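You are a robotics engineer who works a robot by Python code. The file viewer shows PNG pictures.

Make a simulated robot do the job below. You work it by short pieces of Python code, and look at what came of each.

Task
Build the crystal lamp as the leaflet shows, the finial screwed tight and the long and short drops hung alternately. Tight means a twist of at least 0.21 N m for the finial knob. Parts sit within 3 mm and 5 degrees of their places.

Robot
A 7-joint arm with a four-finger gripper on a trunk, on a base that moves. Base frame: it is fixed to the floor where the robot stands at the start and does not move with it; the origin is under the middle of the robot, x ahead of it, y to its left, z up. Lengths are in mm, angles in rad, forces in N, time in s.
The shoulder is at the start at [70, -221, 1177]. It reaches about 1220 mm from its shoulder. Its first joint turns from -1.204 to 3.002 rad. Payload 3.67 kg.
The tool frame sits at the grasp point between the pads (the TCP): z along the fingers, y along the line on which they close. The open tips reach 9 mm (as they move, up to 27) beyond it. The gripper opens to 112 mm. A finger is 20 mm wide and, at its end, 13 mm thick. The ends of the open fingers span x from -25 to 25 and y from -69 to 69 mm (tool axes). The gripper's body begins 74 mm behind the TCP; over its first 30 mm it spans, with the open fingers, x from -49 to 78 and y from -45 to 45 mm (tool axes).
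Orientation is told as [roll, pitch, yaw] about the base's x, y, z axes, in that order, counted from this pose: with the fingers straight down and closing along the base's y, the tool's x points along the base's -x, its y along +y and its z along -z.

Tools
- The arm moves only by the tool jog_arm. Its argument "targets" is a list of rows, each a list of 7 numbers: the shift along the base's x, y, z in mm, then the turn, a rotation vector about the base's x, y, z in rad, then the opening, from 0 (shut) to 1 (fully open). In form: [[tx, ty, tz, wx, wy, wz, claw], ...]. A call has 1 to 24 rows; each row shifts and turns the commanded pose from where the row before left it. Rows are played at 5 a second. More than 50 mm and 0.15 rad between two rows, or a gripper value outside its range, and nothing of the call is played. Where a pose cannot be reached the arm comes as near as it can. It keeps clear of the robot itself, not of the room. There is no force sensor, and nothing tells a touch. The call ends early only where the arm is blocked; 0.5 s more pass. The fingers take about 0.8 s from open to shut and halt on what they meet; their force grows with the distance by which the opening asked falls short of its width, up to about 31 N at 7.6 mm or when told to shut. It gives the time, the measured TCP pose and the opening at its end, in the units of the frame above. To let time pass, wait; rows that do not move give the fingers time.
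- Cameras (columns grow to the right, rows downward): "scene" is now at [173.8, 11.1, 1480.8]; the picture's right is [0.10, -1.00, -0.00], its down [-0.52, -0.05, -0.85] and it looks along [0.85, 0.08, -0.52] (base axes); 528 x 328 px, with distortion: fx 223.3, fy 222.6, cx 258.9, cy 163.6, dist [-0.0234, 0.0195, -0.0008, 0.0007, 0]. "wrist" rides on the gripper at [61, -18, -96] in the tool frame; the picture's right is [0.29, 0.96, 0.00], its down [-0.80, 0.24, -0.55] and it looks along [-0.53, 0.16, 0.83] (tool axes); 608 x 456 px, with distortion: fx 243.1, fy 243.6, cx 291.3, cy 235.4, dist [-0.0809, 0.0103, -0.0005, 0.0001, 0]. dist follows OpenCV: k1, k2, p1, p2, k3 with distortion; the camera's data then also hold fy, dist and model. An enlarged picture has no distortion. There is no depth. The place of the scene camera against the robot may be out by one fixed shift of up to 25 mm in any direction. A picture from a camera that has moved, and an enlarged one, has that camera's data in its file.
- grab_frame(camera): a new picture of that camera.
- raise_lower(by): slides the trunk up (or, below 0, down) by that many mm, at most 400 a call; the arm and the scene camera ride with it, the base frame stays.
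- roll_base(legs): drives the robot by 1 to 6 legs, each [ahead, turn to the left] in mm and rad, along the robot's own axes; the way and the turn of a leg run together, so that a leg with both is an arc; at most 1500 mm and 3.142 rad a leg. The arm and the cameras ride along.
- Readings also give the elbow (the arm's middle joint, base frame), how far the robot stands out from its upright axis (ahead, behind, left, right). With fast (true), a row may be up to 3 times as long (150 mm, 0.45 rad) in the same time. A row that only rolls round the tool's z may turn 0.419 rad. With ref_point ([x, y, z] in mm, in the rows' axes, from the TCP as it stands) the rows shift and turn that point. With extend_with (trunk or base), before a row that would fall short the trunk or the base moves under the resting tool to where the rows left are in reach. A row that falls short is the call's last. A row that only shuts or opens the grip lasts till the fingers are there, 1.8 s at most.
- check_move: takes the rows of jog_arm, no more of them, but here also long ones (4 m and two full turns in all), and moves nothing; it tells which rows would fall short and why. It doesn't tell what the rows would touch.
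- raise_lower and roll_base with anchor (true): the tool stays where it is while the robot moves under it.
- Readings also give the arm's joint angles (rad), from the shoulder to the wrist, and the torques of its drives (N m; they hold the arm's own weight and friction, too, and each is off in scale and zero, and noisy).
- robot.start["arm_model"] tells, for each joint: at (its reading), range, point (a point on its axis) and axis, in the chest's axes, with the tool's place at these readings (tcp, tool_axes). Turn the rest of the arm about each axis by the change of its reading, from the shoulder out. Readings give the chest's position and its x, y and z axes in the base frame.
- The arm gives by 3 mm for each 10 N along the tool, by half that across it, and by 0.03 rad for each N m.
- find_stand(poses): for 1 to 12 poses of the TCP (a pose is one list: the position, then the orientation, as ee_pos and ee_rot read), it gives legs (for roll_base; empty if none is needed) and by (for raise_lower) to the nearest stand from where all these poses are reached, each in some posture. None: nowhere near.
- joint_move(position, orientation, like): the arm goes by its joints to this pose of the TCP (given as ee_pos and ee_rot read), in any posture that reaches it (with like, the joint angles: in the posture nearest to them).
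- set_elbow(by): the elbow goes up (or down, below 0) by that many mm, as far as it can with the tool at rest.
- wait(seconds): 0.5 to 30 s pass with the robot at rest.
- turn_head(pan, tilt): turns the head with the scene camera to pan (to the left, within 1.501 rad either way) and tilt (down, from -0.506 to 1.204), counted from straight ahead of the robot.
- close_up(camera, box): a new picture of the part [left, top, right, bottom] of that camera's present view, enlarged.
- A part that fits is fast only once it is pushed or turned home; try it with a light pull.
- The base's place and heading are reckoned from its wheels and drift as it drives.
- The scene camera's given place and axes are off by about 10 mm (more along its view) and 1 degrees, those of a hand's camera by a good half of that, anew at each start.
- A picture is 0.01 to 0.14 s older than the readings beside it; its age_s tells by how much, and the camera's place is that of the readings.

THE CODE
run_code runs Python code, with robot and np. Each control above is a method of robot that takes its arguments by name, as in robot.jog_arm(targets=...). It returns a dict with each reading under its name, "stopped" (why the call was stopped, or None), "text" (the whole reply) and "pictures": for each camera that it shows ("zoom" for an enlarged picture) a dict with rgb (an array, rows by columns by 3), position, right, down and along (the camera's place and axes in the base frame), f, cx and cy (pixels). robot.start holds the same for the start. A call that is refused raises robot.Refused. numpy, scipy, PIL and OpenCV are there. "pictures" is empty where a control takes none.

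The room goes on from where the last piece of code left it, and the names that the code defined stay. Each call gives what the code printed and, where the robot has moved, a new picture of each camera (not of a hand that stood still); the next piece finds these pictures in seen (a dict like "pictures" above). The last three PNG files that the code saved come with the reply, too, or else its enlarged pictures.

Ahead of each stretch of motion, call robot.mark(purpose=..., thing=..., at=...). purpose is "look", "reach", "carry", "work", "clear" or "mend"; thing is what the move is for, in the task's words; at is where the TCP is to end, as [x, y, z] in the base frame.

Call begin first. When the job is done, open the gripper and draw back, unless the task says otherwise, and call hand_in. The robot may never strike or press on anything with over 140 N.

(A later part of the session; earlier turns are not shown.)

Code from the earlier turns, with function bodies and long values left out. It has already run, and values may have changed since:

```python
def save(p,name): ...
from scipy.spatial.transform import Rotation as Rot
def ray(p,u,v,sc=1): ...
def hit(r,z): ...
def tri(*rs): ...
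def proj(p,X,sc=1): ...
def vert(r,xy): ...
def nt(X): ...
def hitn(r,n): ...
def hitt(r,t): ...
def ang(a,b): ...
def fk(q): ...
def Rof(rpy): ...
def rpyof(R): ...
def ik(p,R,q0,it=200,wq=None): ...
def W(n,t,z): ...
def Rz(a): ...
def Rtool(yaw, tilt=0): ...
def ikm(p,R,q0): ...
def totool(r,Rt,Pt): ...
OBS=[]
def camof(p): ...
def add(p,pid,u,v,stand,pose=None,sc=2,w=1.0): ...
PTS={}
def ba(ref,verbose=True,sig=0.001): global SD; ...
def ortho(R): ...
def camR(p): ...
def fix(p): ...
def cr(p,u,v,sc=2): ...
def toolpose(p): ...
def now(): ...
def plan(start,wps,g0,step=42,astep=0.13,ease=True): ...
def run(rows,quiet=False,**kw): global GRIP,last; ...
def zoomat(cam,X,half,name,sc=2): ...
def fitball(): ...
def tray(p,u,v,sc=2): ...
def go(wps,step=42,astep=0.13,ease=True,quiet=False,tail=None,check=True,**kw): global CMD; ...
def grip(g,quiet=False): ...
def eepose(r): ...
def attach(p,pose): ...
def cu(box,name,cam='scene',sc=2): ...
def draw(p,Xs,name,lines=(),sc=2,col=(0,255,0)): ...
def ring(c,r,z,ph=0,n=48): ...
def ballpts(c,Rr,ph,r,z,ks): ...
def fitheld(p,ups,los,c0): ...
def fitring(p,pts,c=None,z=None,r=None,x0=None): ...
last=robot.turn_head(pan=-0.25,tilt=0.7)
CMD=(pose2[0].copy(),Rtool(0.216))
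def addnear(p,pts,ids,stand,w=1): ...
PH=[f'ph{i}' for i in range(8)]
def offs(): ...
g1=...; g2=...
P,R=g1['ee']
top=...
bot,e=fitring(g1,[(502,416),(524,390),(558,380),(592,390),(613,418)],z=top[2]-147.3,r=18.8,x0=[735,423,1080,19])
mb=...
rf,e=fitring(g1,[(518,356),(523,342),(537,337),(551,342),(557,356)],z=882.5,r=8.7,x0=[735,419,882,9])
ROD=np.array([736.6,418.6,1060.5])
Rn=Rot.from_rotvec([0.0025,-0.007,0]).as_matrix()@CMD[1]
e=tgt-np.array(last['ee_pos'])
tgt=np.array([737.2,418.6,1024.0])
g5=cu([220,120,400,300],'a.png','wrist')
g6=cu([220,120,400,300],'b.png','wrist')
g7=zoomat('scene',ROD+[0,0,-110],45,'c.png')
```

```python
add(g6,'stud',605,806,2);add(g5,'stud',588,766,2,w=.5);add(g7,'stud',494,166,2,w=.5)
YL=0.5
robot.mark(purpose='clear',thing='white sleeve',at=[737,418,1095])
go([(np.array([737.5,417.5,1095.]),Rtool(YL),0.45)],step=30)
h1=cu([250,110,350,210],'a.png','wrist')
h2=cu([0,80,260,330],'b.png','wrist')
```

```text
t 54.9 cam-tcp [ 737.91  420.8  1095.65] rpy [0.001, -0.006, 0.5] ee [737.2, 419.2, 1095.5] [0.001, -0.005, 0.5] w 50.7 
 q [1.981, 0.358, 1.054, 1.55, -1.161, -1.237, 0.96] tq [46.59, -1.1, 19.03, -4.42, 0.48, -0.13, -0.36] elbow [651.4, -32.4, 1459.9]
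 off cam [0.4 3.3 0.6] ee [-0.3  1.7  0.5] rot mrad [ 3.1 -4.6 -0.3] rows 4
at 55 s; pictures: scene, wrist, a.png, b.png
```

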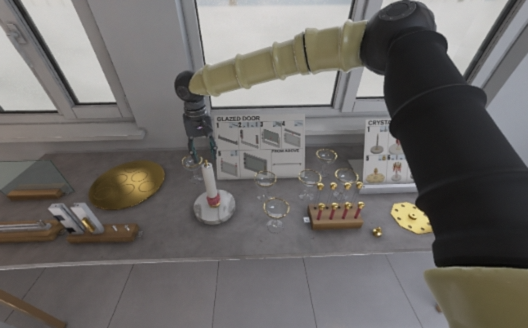

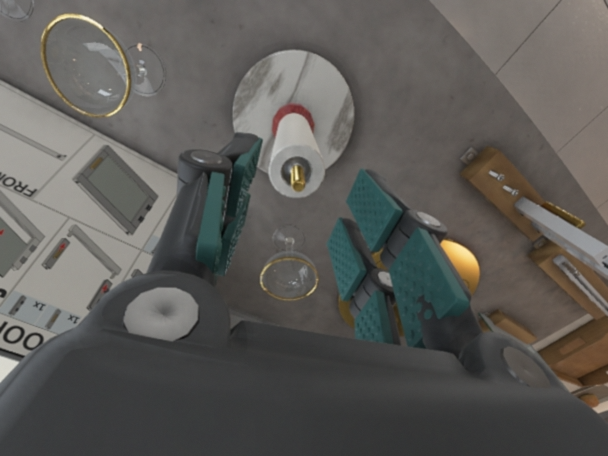

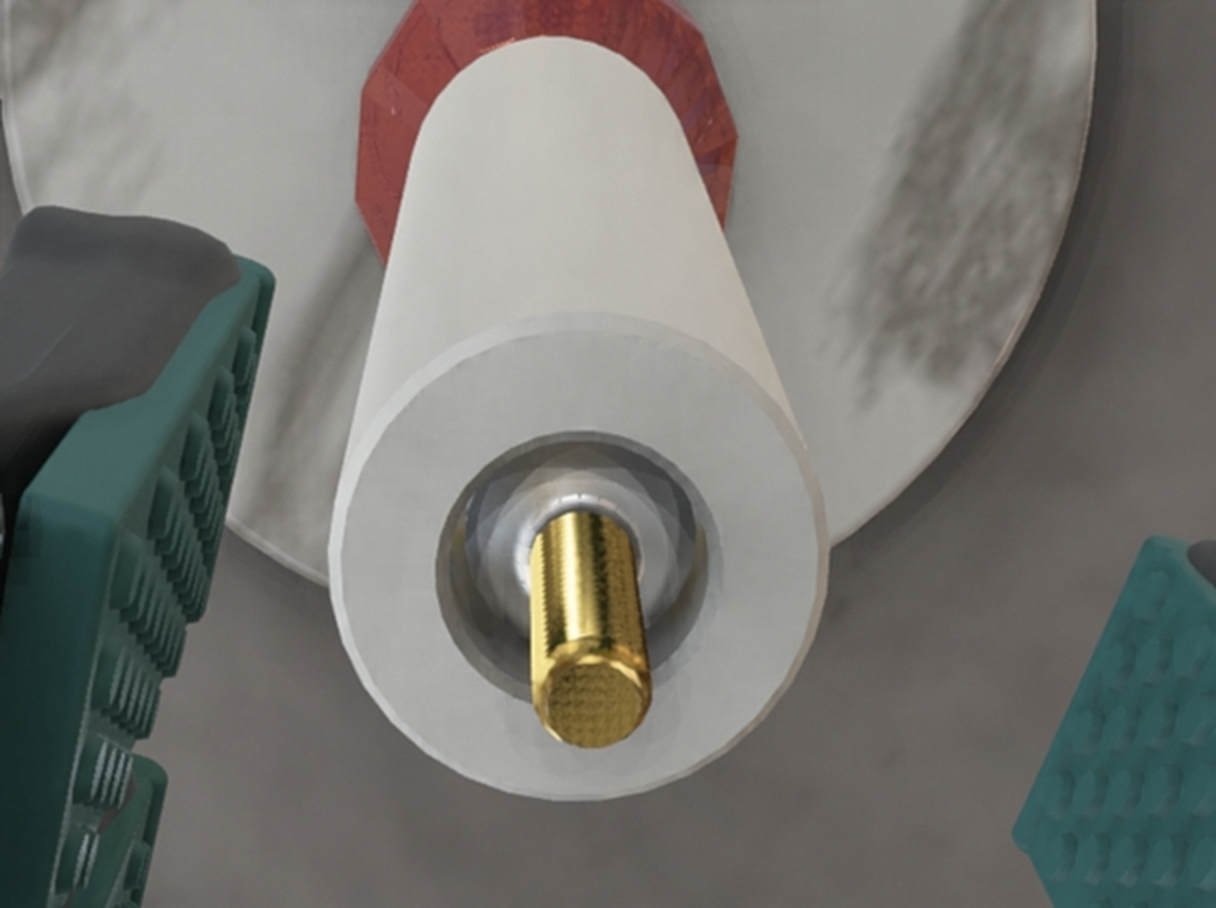

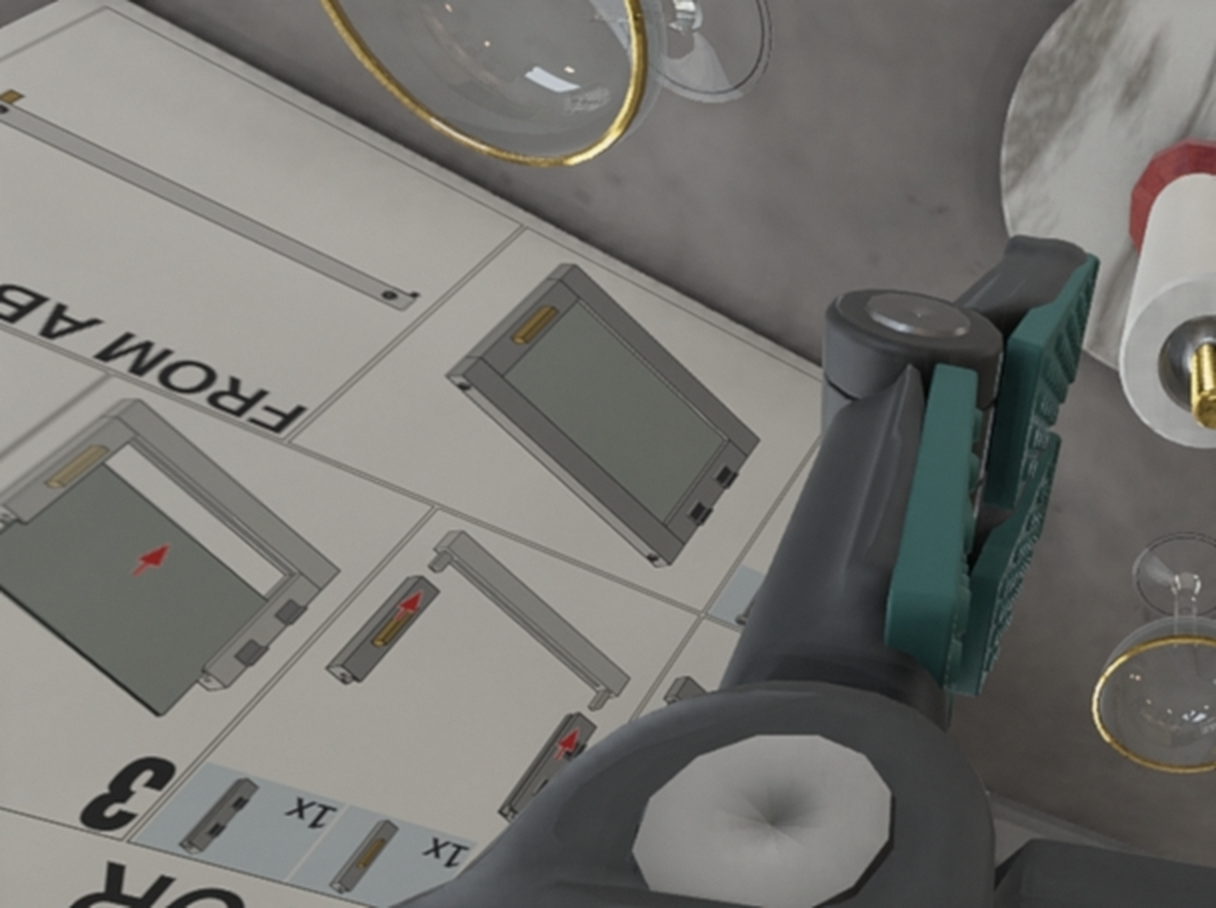

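```python
add(h1,'stud',593,703,2)
for k,q in [('LFAb',(524,228)),('LFAt',(288,441)),('L23m',(435,508)),('L23t',(128,843)),('Lar3',(168,544))]: add(h2,k,*q,2)
OBS[:]=[o for o in OBS if not(o['pid']=='balltop' and o['cam']=='scene')]
ba(2)
for k in ['stud','rodtip','boss','ph0','fintip']: print(k,PTS[k],SD[k])
print(hit(cr(h1,593,703),1060.5),hit(cr(g6,605,806),1060.5),hit(cr(g5,588,766),1060.5))
print('sleeve top',fitring(h1,[(436,570),(478,468),(580,430),(682,470),(724,570),(684,672),(478,670)],r=10.7,x0=[737,418,1033,10]))
BO=PTS['boss'].copy()
robot.mark(purpose='reach',thing='brass plate',at=[BO[0],BO[1],831.5])
go([(np.array([790,-60,1085.]),Rtool(0.4),0.42),(np.array([820,-330,990.]),Rtool(0.34),0.42),(np.r_[BO[:2],875],Rtool(0.337),0.42)],step=48)
i1=cu([210,60,390,240],'a.png','wrist')
```

```text
cal [[-5.0, 6.2, 5.2], [3.7, -0.3, 8.6], [-5.5, 4.9, 7.7], [11.4, 4.3, 11.9], [-0.0, -2.5, -11.8]]
sd [[0.3, 0.3, 0.4], [1.2, 1.4, 0.6], [2.6, 5.9, 4.1], [2.0, 1.9, 1.0], [1.4, 2.6, 6.6]]
stands {0: array([-2.09,  1.3 , -1.52]), 1: array([ 0.56, -1.31, -6.01])}
rms 0.58 [('LFAb', 'scene', 2, np.float64(2.4)), ('Lbl', 'scene', 1, np.float64(2.1)), ('L56', 'scene', 2, np.float64(1.6)), ('LFAt', 'scene', 0, np.float64(1.6)), ('Lar3', 'scene', 0, np.float64(1.4)), (('tool', -25, -56, 9), 'scene', 0, np.float64(1.3))]
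stud [ 734.75  417.09 1061.97] [0.74 0.84 1.46]
rodtip [ 735.3   418.43 1060.5 ] [0.93 1.01 0.59]
boss [ 824.92 -379.95  814.97] [0.56 0.74 0.83]
ph0 [ 850.12 -327.68  802.7 ] [0.71 0.83 0.63]
fintip [ 719.75 -221.98  837.83] [0.55 0.79 0.67]
[ 735.23  417.42 1060.5 ] [ 735.38  418.07 1060.5 ] [ 736.57  419.16 1060.5 ]
sleeve top (array([ 735.5 ,  417.43, 1035.95,   10.7 ]), np.float64(0.12074332306123178))
t 59.4 cam-tcp [ 827.12 -387.52  871.4 ] rpy [0.002, -0.003, 0.333] ee [826.1, -388.5, 870.1] [0.004, -0.005, 0.334] w 46.8 
 q [2.3, 1.632, 0.548, 1.674, -1.667, -1.279, 0.183] tq [15.73, -33.21, 19.88, 2.57, 0.45, 0.28, -0.47] elbow [394.4, -556.2, 1247.9]
 off cam [ 2.2 -7.6 -3.6] ee [ 1.2 -8.6 -4.9] rot mrad [ 2.3 -2.2 -4. ] rows 20
at 59 s; pictures: scene, wrist, a.png
```

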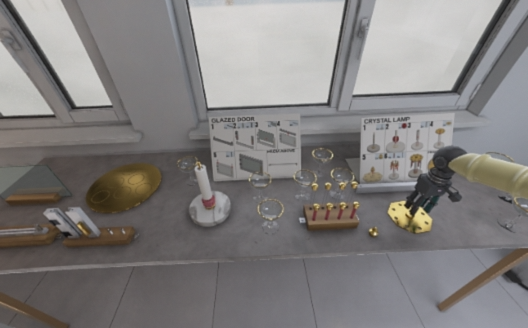

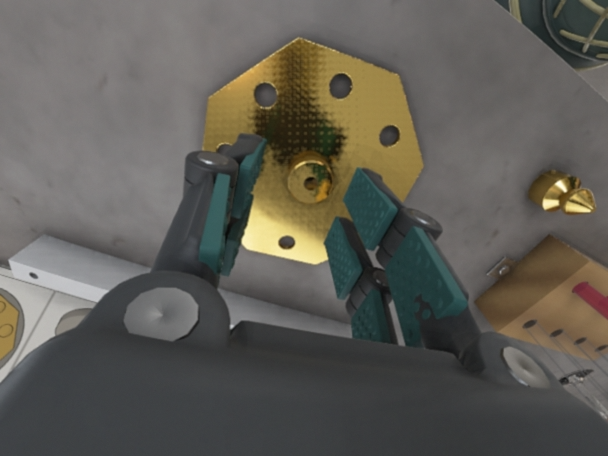

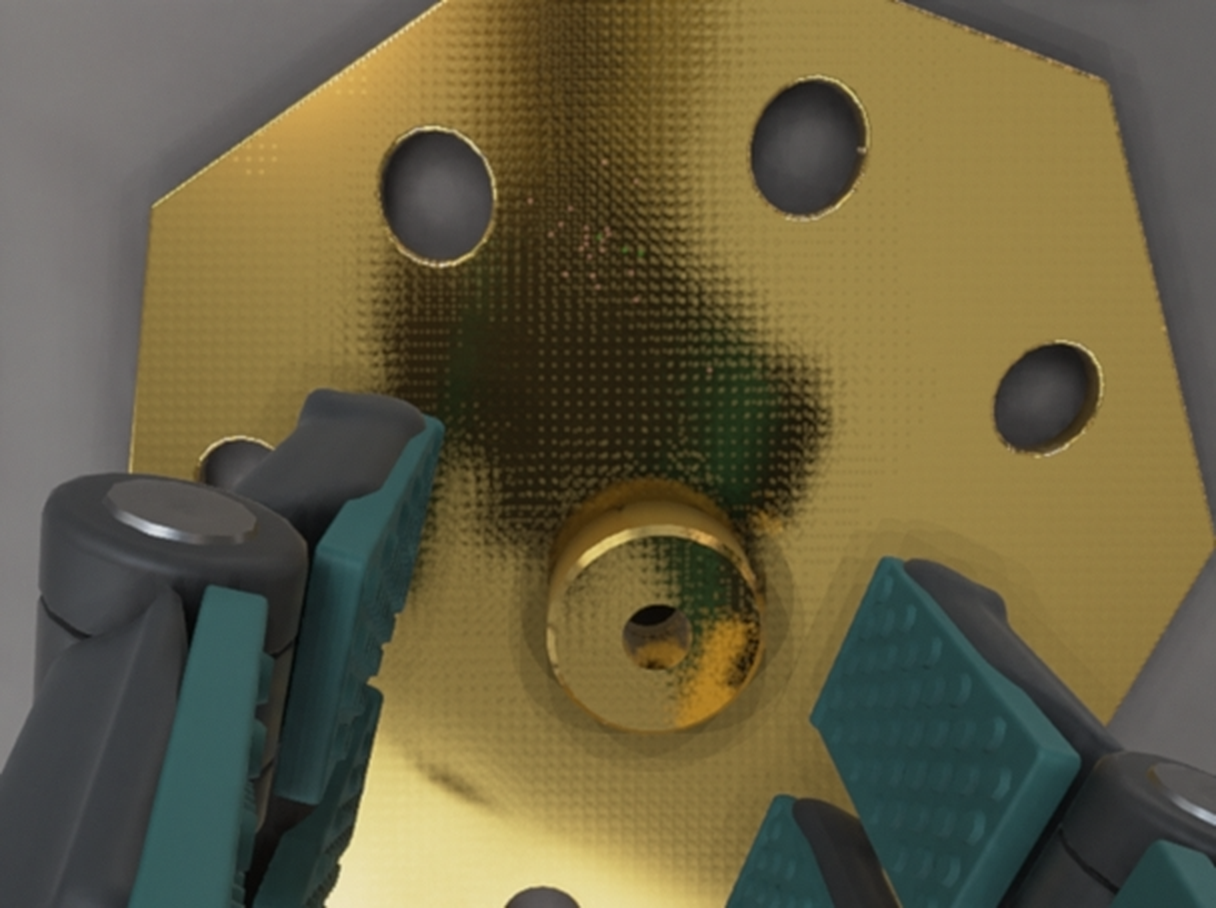

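```python
r=robot.grab_frame(camera='wrist');print([k for k in r.keys()],r['text']);print(toolpose(r['pictures']['wrist'])[0],last['chest position'])
print(hit(cr(i1,657,637),815),PTS['boss'])
for q in [(437,196),(810,147),(1049,398)]: print(hit(cr(i1,*q),802.8))
print(np.array([PTS[k] for k in PH]))
print(fitring(i1,[(546,630),(575,560),(657,523),(735,555),(768,625),(735,700),(660,731),(580,702)],z=814.5,x0=[825,-380,815,14]))
print(fitring(i1,[(623,637),(657,604),(692,636),(657,670)],z=815,x0=[825,-380,815,4]))
print(fitring(i1,[(378,192),(430,125),(497,200),(443,268)],z=802.8,x0=[780,-400,815,4]))
```

```text
['stopped', 'text', 'taken', 'pictures'] taken
[ 827.12 -387.52  871.4 ] [21.6, 53.0, 1281.4]
[ 823.55 -379.32  815.  ] [ 824.92 -379.95  814.97]
[ 798.21 -431.4   802.8 ]
[ 768.55 -398.26  802.8 ]
[ 771.1  -353.87  802.8 ]
[[ 850.12 -327.68  802.7 ]
 [ 879.58 -360.86  802.68]
 [ 877.14 -405.41  802.7 ]
 [ 843.98 -434.96  802.71]
 [ 799.58 -432.21  802.73]
 [ 770.03 -399.1   802.69]
 [ 772.62 -354.73  802.67]
 [ 805.69 -325.09  802.73]]
(array([ 823.23, -379.53,  814.5 ,   14.85]), np.float64(0.21603560463789306))
(array([ 823.58, -379.22,  815.  ,    4.7 ]), np.float64(0.01669160320254437))
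(array([ 136.31, -186.5 ,  802.8 ,  705.83]), np.float64(4.761313981795752))
at 59 s; pictures: none, as the robot has not moved
```

```python
BO=np.array([823.8,-379.5,815.])
go([(np.r_[BO[:2],850]-0.3*offs(),None,0.40)],step=15)
print(last['chest position'])
i2=cu([210,80,390,260],'a.png','wrist')
```

```text
t 61.1 cam-tcp [ 823.16 -377.91  851.37] rpy [0.001, 0.002, 0.333] ee [823.4, -378.1, 850.9] [0.003, 0.002, 0.331] w 44.8 
 q [2.278, 1.593, 0.496, 1.66, -1.635, -1.208, 0.194] tq [15.24, -31.37, 20.56, 2.74, 0.36, 0.04, -0.23] elbow [410.0, -550.5, 1255.1]
 off cam [-0.3 -1.  -0.1] ee [-0.  -1.2 -0.6] rot mrad [ 0.3  2.7 -4. ] rows 3
[18.8, 59.1, 1278.6]
at 61 s; pictures: scene, wrist, a.png
```

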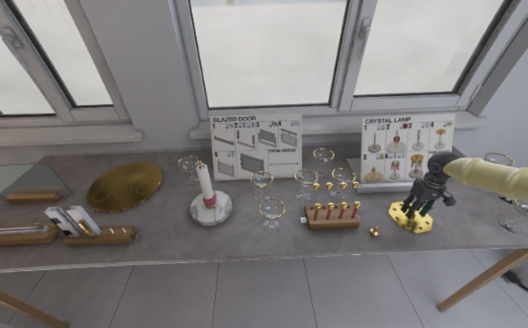

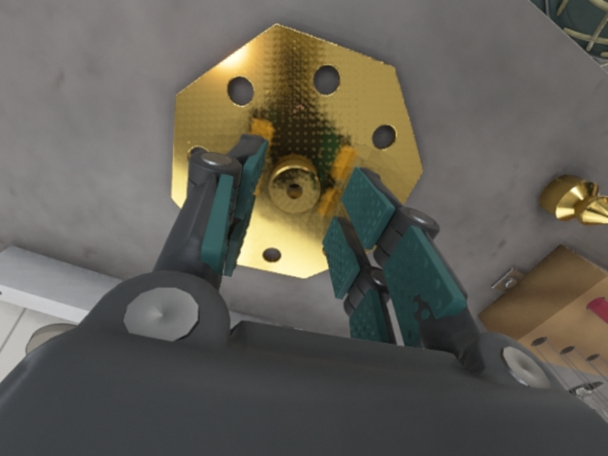

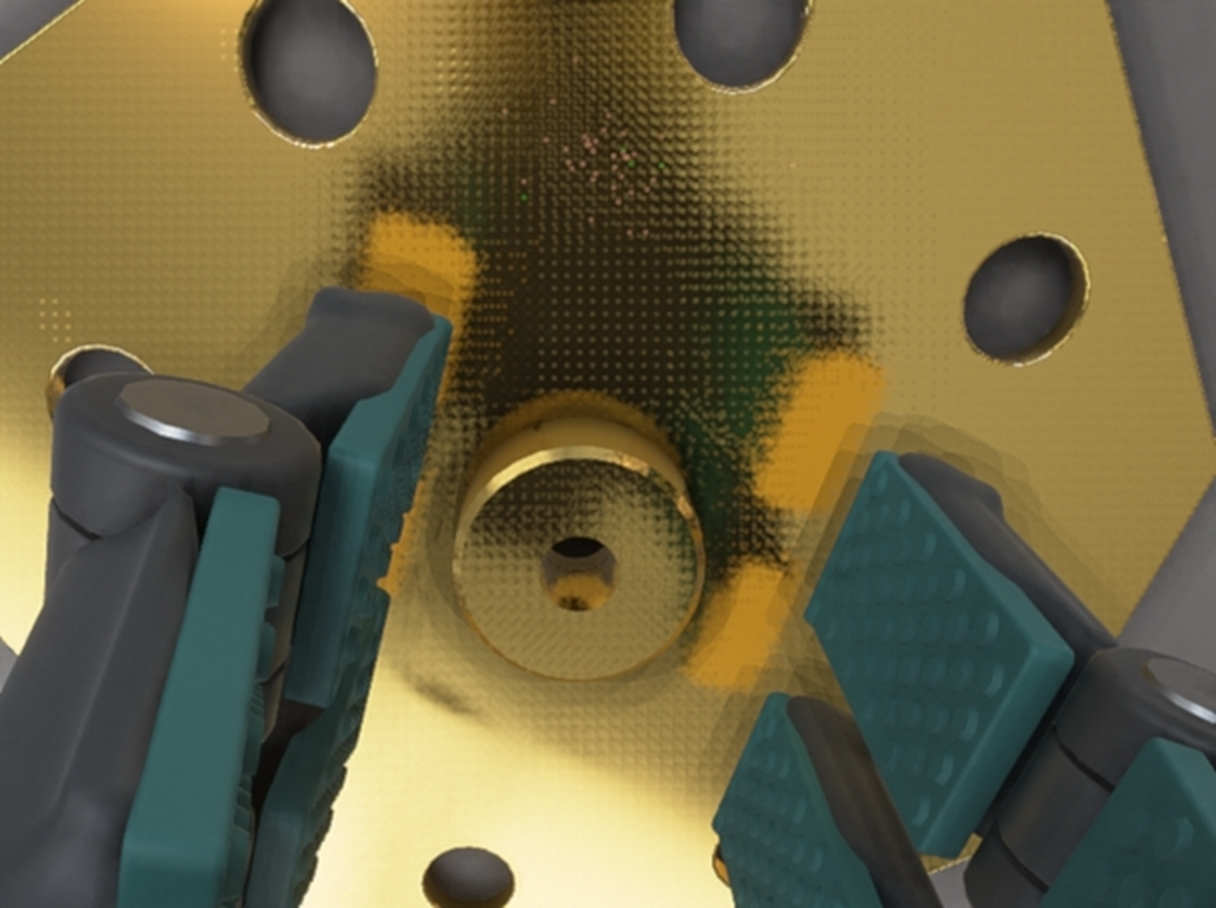

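```python
def tray(p,u,v,sc=2):
    P,R=p['ee'];return totool(cr(p,u,v,sc),R,P)
for (u,v),y in [((453,320),-1),((872,453),1),((805,612),1),((765,696),1),((712,826),1)]:
    o,d=tray(i2,u,v);print(o+d*(y*22.4-o[1])/d[1])
b=hit(cr(i2,579,574),815);print(b,hit(cr(i2,1026,298),802.8),hit(cr(i2,469,880),802.8))
tgt=np.r_[b[:2],831.3]
go([(tgt-0.5*offs(),None,0.36)],step=10)
print(np.array(last['ee_pos'])-tgt)
i3=cu([210,100,390,280],'a.png','wrist')
if np.abs(np.array(last['ee_pos'])-tgt).max()<1.8:
    grip(0.0);i4=cu([210,100,390,280],'b.png','wrist')
```

```text
[ 28.52 -22.4   10.6 ]
[24.25 22.4  26.98]
[ 5.81 22.4  26.04]
[-5.91 22.4  26.96]
[-24.39  22.4   25.49]
[ 824.75 -379.56  815.  ] [ 771.9  -354.18  802.8 ] [ 879.21 -360.8   802.8 ]
t 62.1 cam-tcp [ 823.41 -380.88  833.2 ] rpy [0.0, 0.0, 0.33] ee [822.7, -379.6, 832.3] [0.001, 0.0, 0.329] w 39.9 
 q [2.251, 1.564, 0.463, 1.639, -1.613, -1.143, 0.19] tq [13.74, -29.35, 16.81, 0.99, 0.16, 0.2, -0.4] elbow [418.2, -547.8, 1264.5]
 off cam [-1.4 -1.9  1.6] ee [-2.1 -0.6  0.7] rot mrad [ 0.1  0.1 -6.8] rows 4
[-2.05 -0.04  1.  ]
at 62 s; pictures: scene, wrist, a.png
```

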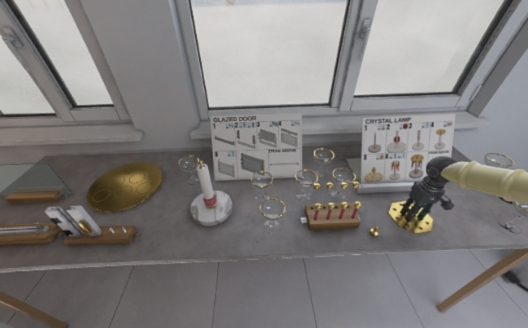

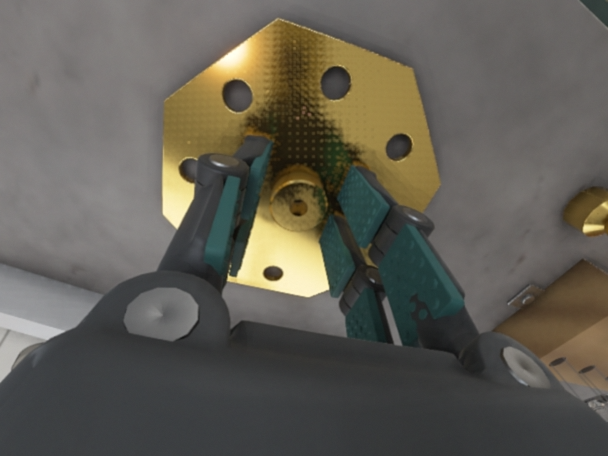

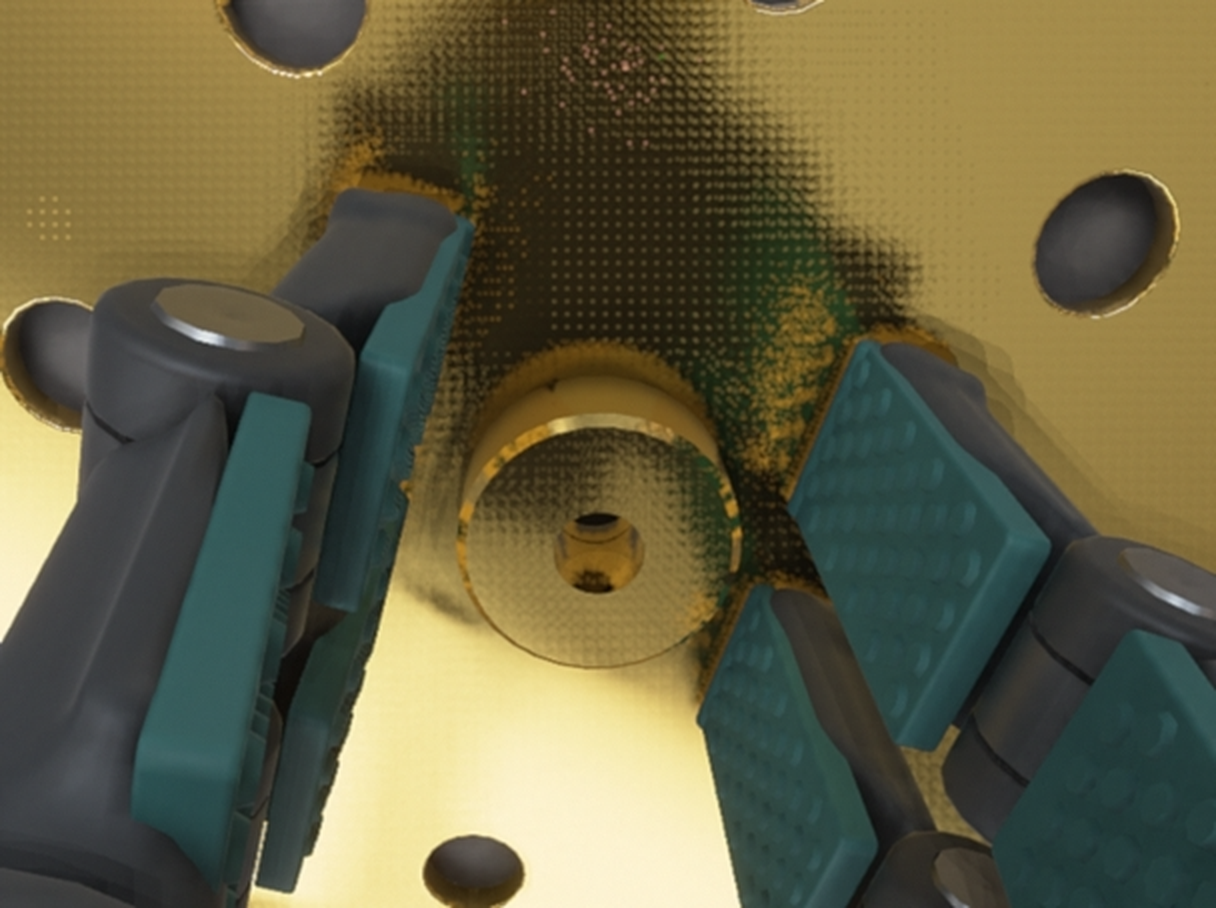

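```python
b=hit(cr(i3,599,552),815);P,R=i3['ee'];print(b,R.T@(b-P))
go([(CMD[0]+np.r_[(b-P)[:2],-1.0],None,0.32)],tail=[[0,0,0,0,0,0,0.0]])
i4=cu([210,100,390,280],'a.png','wrist')
STUD=np.array([735.3,417.6,1060.7])
robot.mark(purpose='carry',thing='brass plate',at=[735.3,417.6,1065.])
Pc=CMD[0].copy()
if 24<last['width']<31:
    go([(Pc+[0,0,70],None,0),(np.array([805,-300,1060.]),Rtool(0.36),0),(np.array([755,200,1125.]),Rtool(0.46),0),(np.r_[STUD[:2],1112],Rtool(YL),0)],step=48)
    print(last['chest position'])
    j1=cu([210,100,390,280],'b.png','wrist')
    j2=zoomat('scene',STUD,35,'c.png')
```

```text
[ 824.02 -378.99  815.  ] [-1.45  0.14 17.3 ]
t 62.8 cam-tcp [ 824.16 -377.77  832.9 ] rpy [-0.003, 0.001, 0.339] ee [824.1, -378.1, 833.0] [-0.003, 0.001, 0.337] w 27.5 
 q [2.244, 1.555, 0.459, 1.623, -1.597, -1.133, 0.169] tq [13.96, -27.96, 17.73, 2.89, 0.69, 0.17, -0.17] elbow [421.6, -544.0, 1263.8]
 off cam [-1.9  0.6  2.3] ee [-2.   0.3  2.4] rot mrad [-3.4 -0.6  1.8] rows 2
t 67.8 cam-tcp [ 734.82  415.41 1109.79] rpy [-0.005, -0.001, 0.492] ee [734.4, 417.3, 1108.1] [-0.002, -0.001, 0.493] w 27.5 
 q [2.004, 0.36, 1.054, 1.559, -1.143, -1.251, 0.965] tq [46.69, -0.58, 20.59, -5.43, 0.28, 0.1, -0.5] elbow [650.3, -37.2, 1470.7]
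 off cam [-0.5 -2.2 -2.2] ee [-0.9 -0.3 -3.9] rot mrad [-3.7 -3.3 -7.6] rows 22
[10.1, 79.9, 1277.0]
at 68 s; pictures: scene, wrist, a.png, b.png, c.png
```

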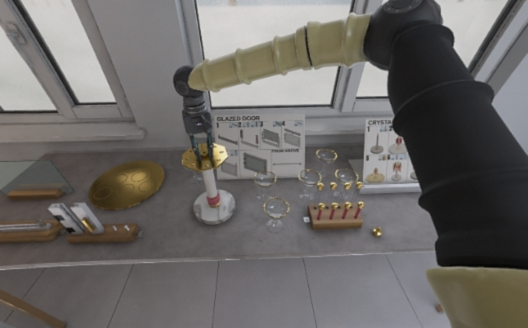

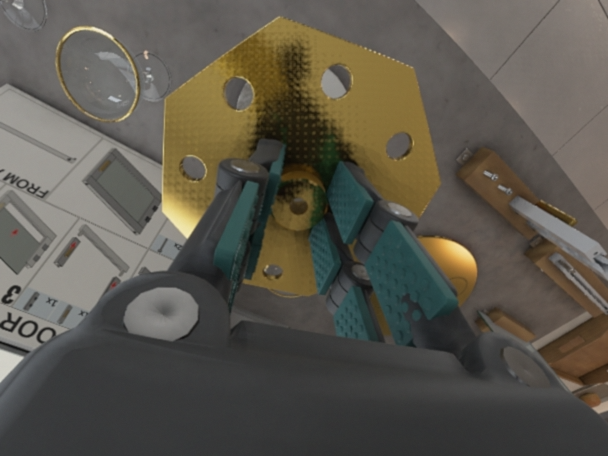

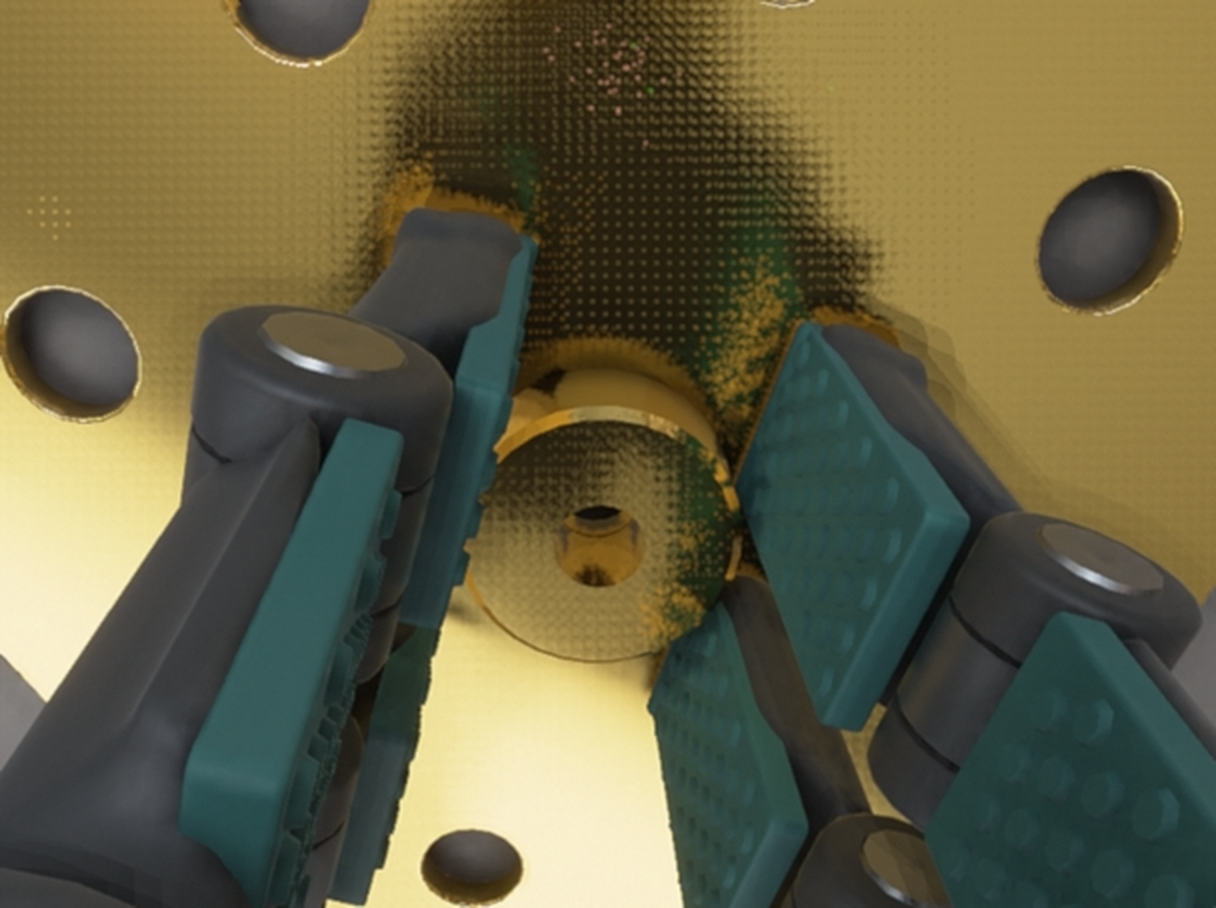

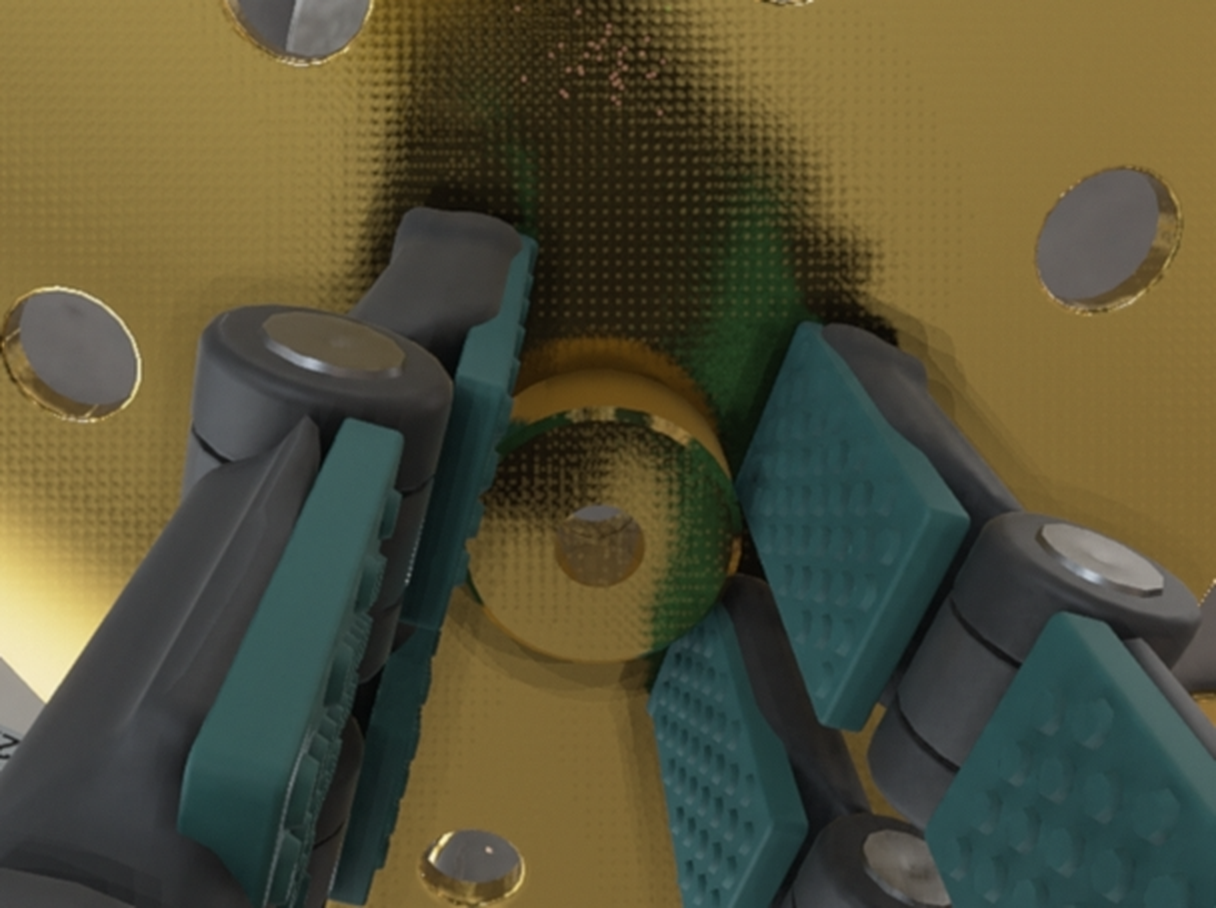

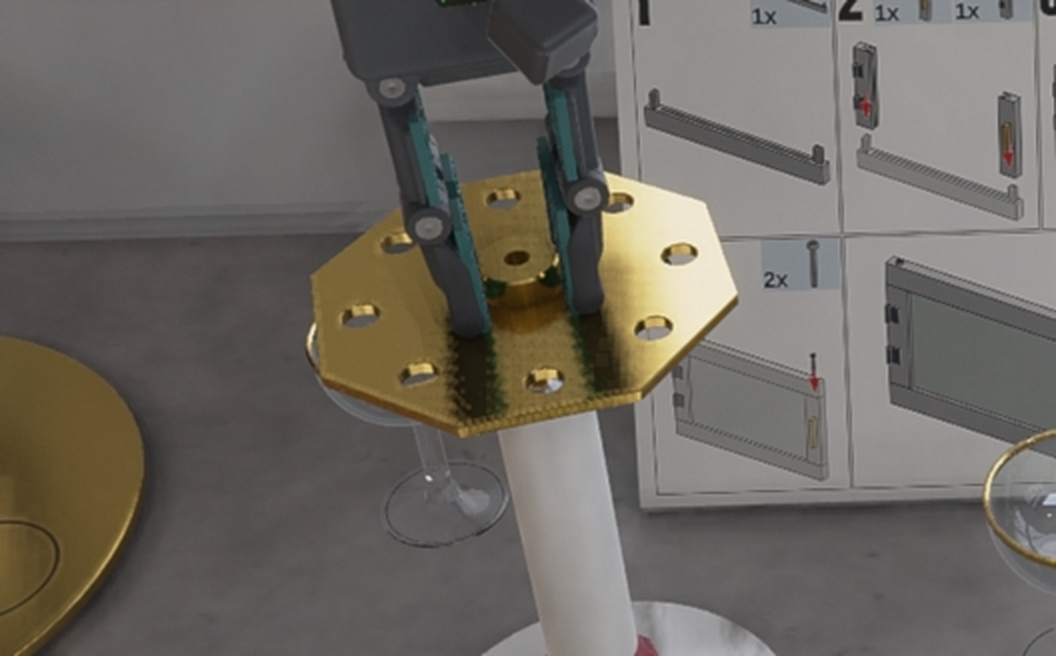

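```python
o,d=tray(j1,599,545);BH=o+d*(18.0-o[2])/d[2];print('hole in tool',BH)
hs=np.array([hit(tray(j1,*q),30.2) for q in [(71,354),(1108,240),(472,867)]]);print(hs,np.linalg.norm(hs[:,:2]-BH[:2],axis=1))
print('scene',hit(cr(j2,516,257),last['ee_pos'][2]-18),last['ee_pos'])
tgt=np.r_[STUD[:2],1097.5]-np.r_[(Rtool(YL)@BH)[:2],0]
go([(tgt-np.array([-0.5,0.5,-0.5]),None,0)],step=10)
print(np.array(last['ee_pos'])-tgt)
j3=cu([265,175,335,245],'a.png','wrist')
j4=cu([0,80,260,330],'b.png','wrist')
```

```text
hole in tool [-1.    0.02 18.  ]
[[ -0.8  -58.34  30.2 ]
 [ 40.4   41.59  30.2 ]
 [-59.53   0.    30.2 ]] [58.37 58.67 58.53]
scene [ 738.99  419.22 1090.1 ] [734.4, 417.3, 1108.1]
t 69.5 cam-tcp [ 733.95  414.13 1097.26] rpy [-0.004, -0.0, 0.501] ee [734.5, 416.3, 1096.5] [-0.002, -0.001, 0.501] w 27.5 
 q [1.986, 0.365, 1.056, 1.564, -1.161, -1.244, 0.963] tq [46.44, -1.05, 20.01, -5.33, 0.39, 0.0, -0.37] elbow [651.7, -37.2, 1457.7]
 off cam [-1.  -2.5 -0.7] ee [-0.4 -0.3 -1.5] rot mrad [-3.5 -2.5  1.2] rows 2
[ 0.07 -0.8  -1.  ]
at 69 s; pictures: scene, wrist, a.png, b.png
```

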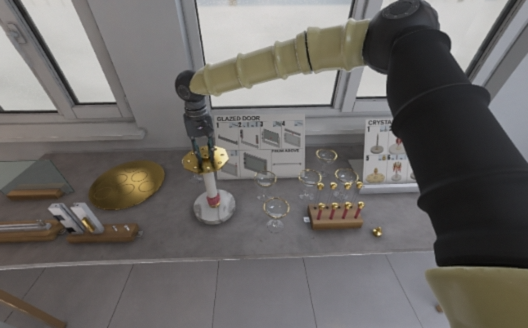

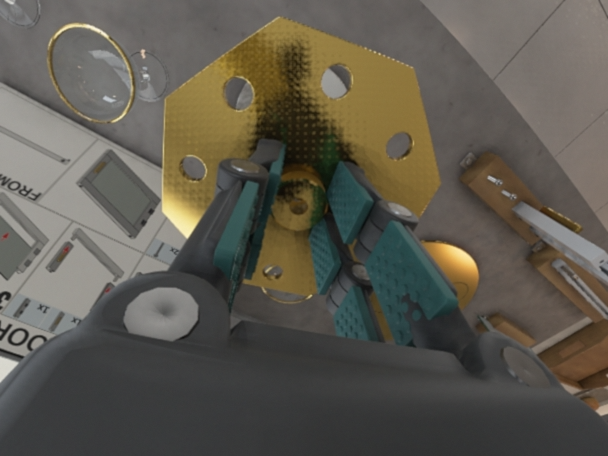

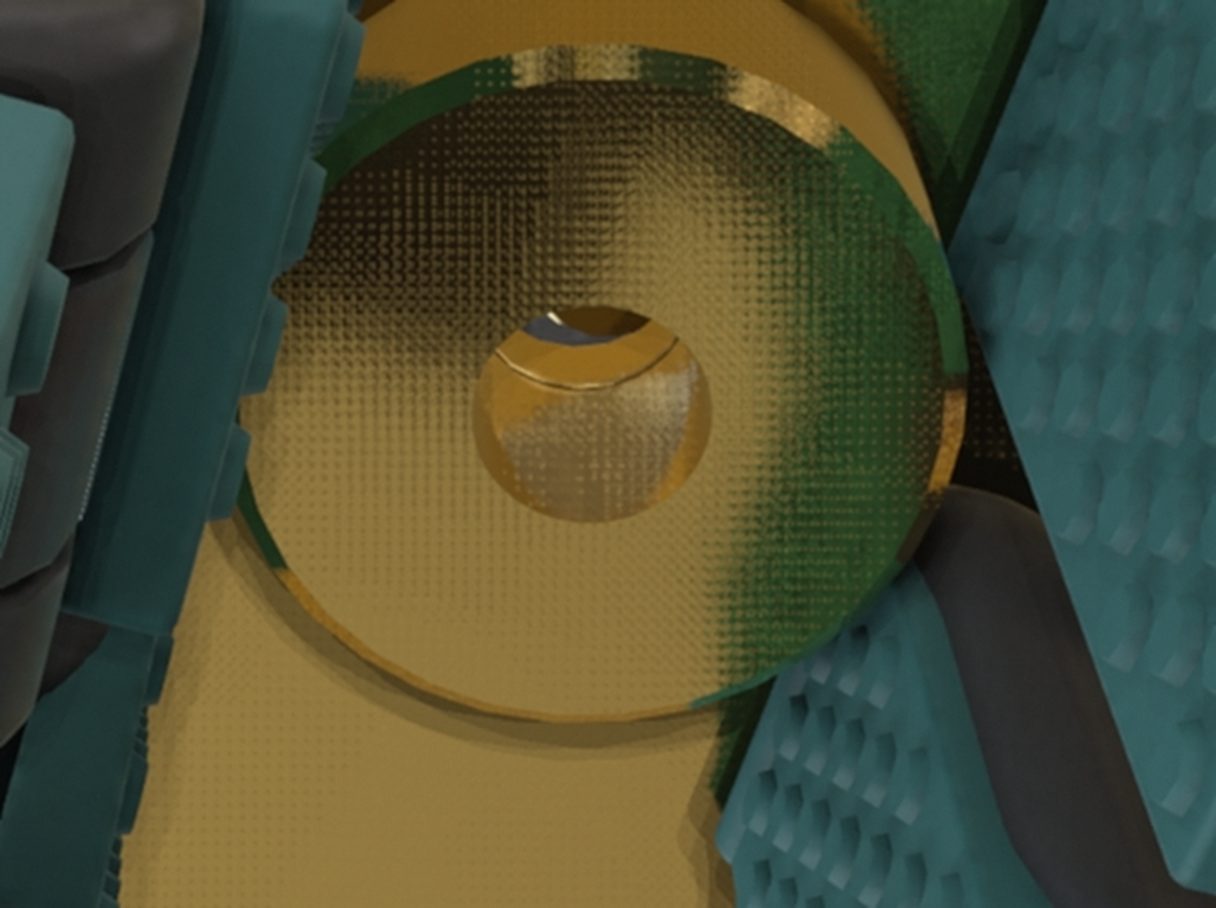

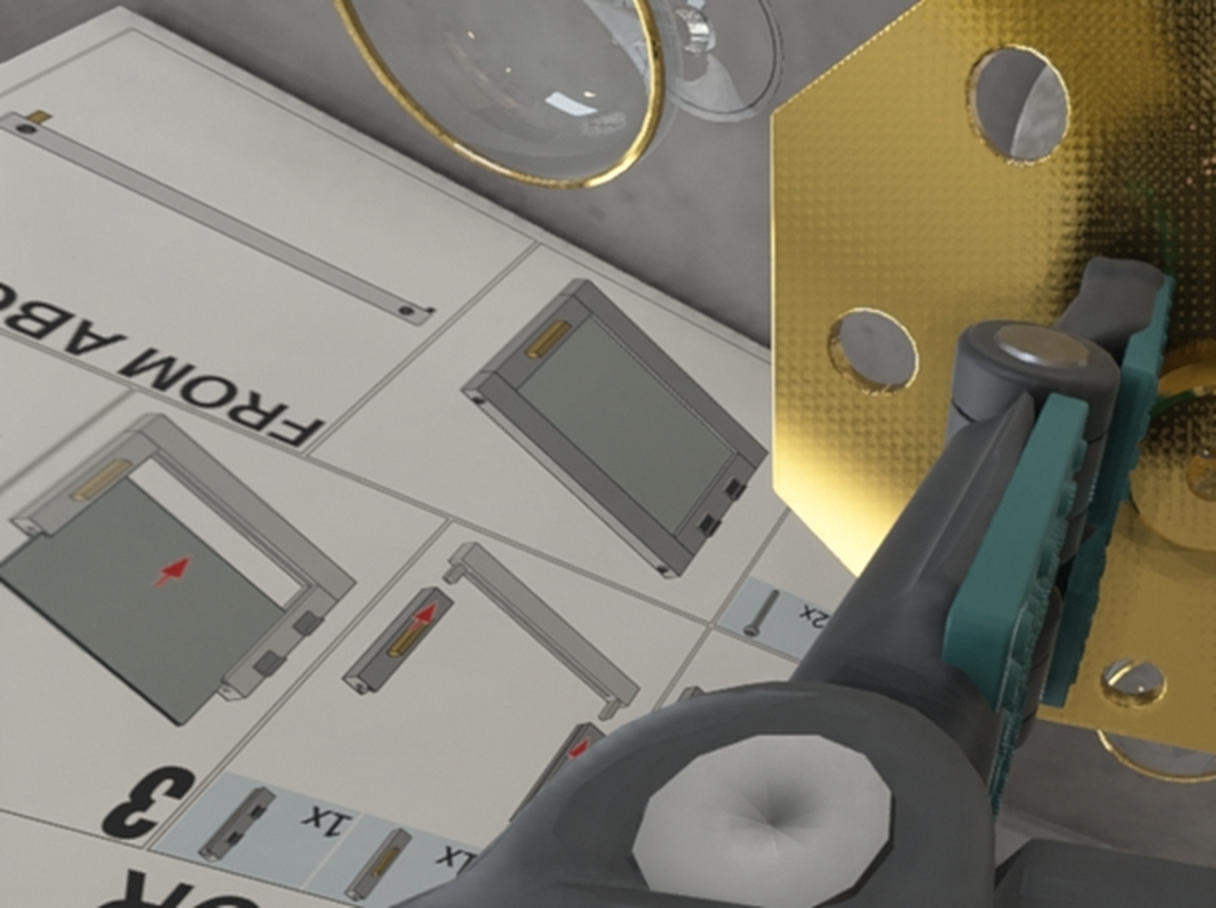

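```python
P,R=j3['ee']
f,e=fitring(j3,[(550,315),(575,331),(607,337),(632,331),(649,319)],z=1060.3,r=3.4,x0=[735,417,1060,3]);hb=P+R@np.r_[BH[:2],34];print(f,e,hb,f[:2]-hb[:2])
print('hole bottom',fitring(j3,[(523,328),(550,341),(585,345),(622,338),(652,319)],r=4.7,z=P[2]-33.8,x0=[735,417,1063,4]))
```

```text
[ 735.98  419.01 1060.3     3.4 ] 0.04496893525095587 [ 735.44  416.72 1062.5 ] [0.55 2.29]
hole bottom (array([ 735.31,  416.87, 1062.7 ,    4.7 ]), np.float64(0.02553391525450941))
at 69 s; pictures: none, as the robot has not moved
```

```python
Pc=CMD[0].copy()
go([(Pc+[0,1.3,-1],None,0),(Pc+[0,1.3,-9],None,0)],step=2.5,ease=False)
j5=cu([265,175,335,245],'a.png','wrist')
```

```text
t 70.8 cam-tcp [ 734.75  417.01 1088.59] rpy [-0.003, -0.001, 0.503] ee [735.5, 417.3, 1087.4] [-0.002, -0.003, 0.501] w 27.5 
 q [1.979, 0.358, 1.047, 1.559, -1.164, -1.232, 0.963] tq [47.45, -0.75, 19.05, -4.02, 0.54, -0.27, -0.38] elbow [652.2, -30.0, 1456.1]
 off cam [-0.2 -0.9 -0.4] ee [ 0.6 -0.6 -1.6] rot mrad [-2.5 -2.4  3.1] rows 4
at 71 s; pictures: scene, wrist, a.png
```

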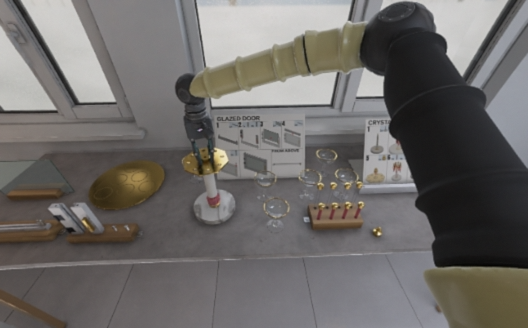

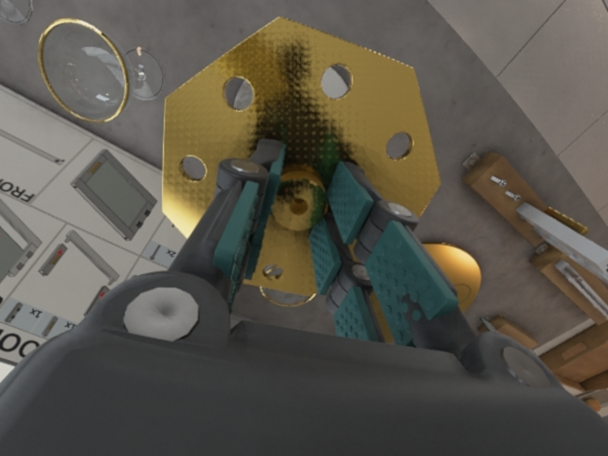

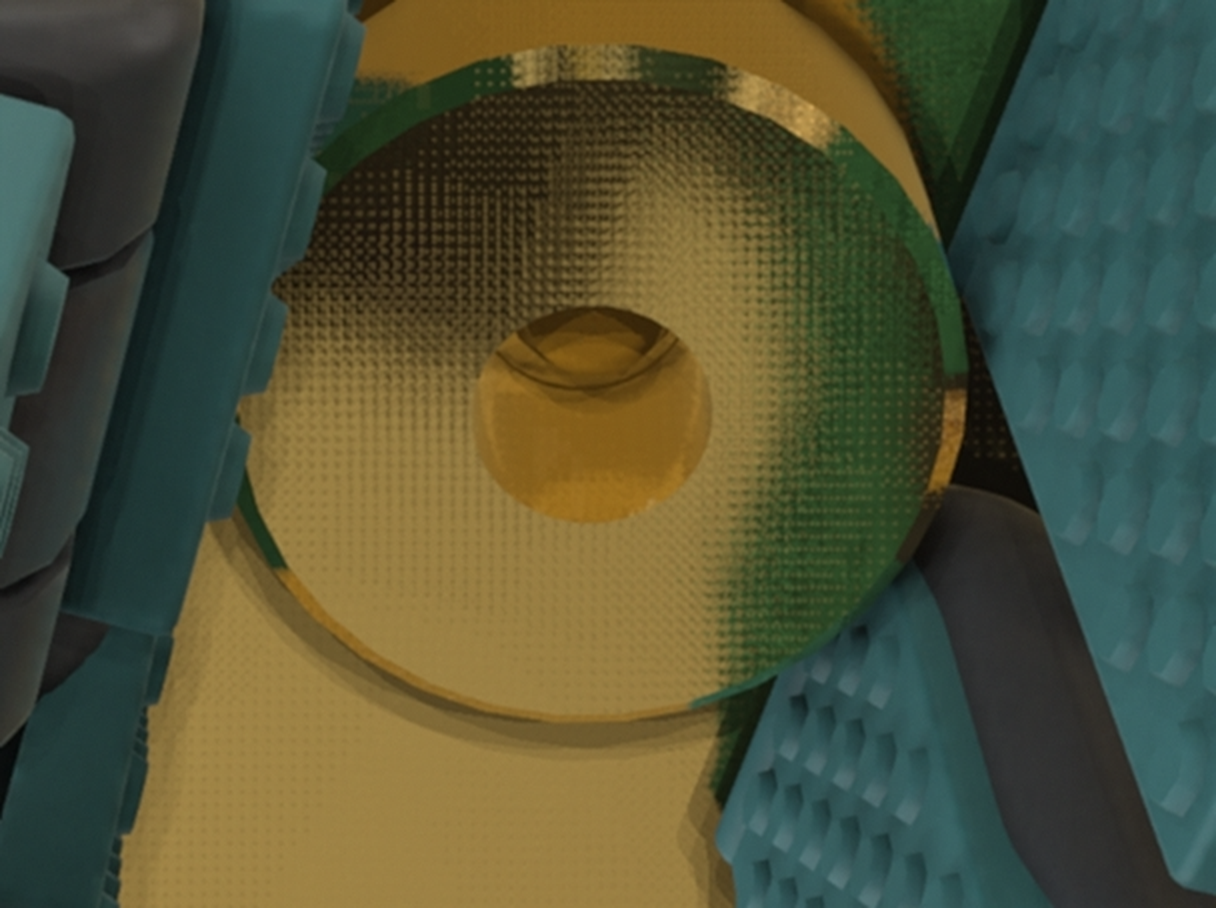

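```python
go([(CMD[0]+[0,0,-20.5],None,0)],step=6)
j6=cu([250,165,350,265],'a.png','wrist')
```

```text
t 72.2 cam-tcp [ 734.1   417.34 1068.35] rpy [-0.005, 0.001, 0.5] ee [735.9, 418.2, 1067.6] [-0.002, -0.001, 0.501] w 27.5 
 q [1.963, 0.351, 1.03, 1.559, -1.173, -1.204, 0.967] tq [47.96, -1.18, 19.62, -5.12, 0.13, 0.06, -0.37] elbow [654.9, -27.8, 1449.5]
 off cam [-0.8 -0.6 -0.2] ee [ 1.   0.3 -0.9] rot mrad [-4.8 -1.4 -0.2] rows 5
at 72 s; pictures: scene, wrist, a.png
```

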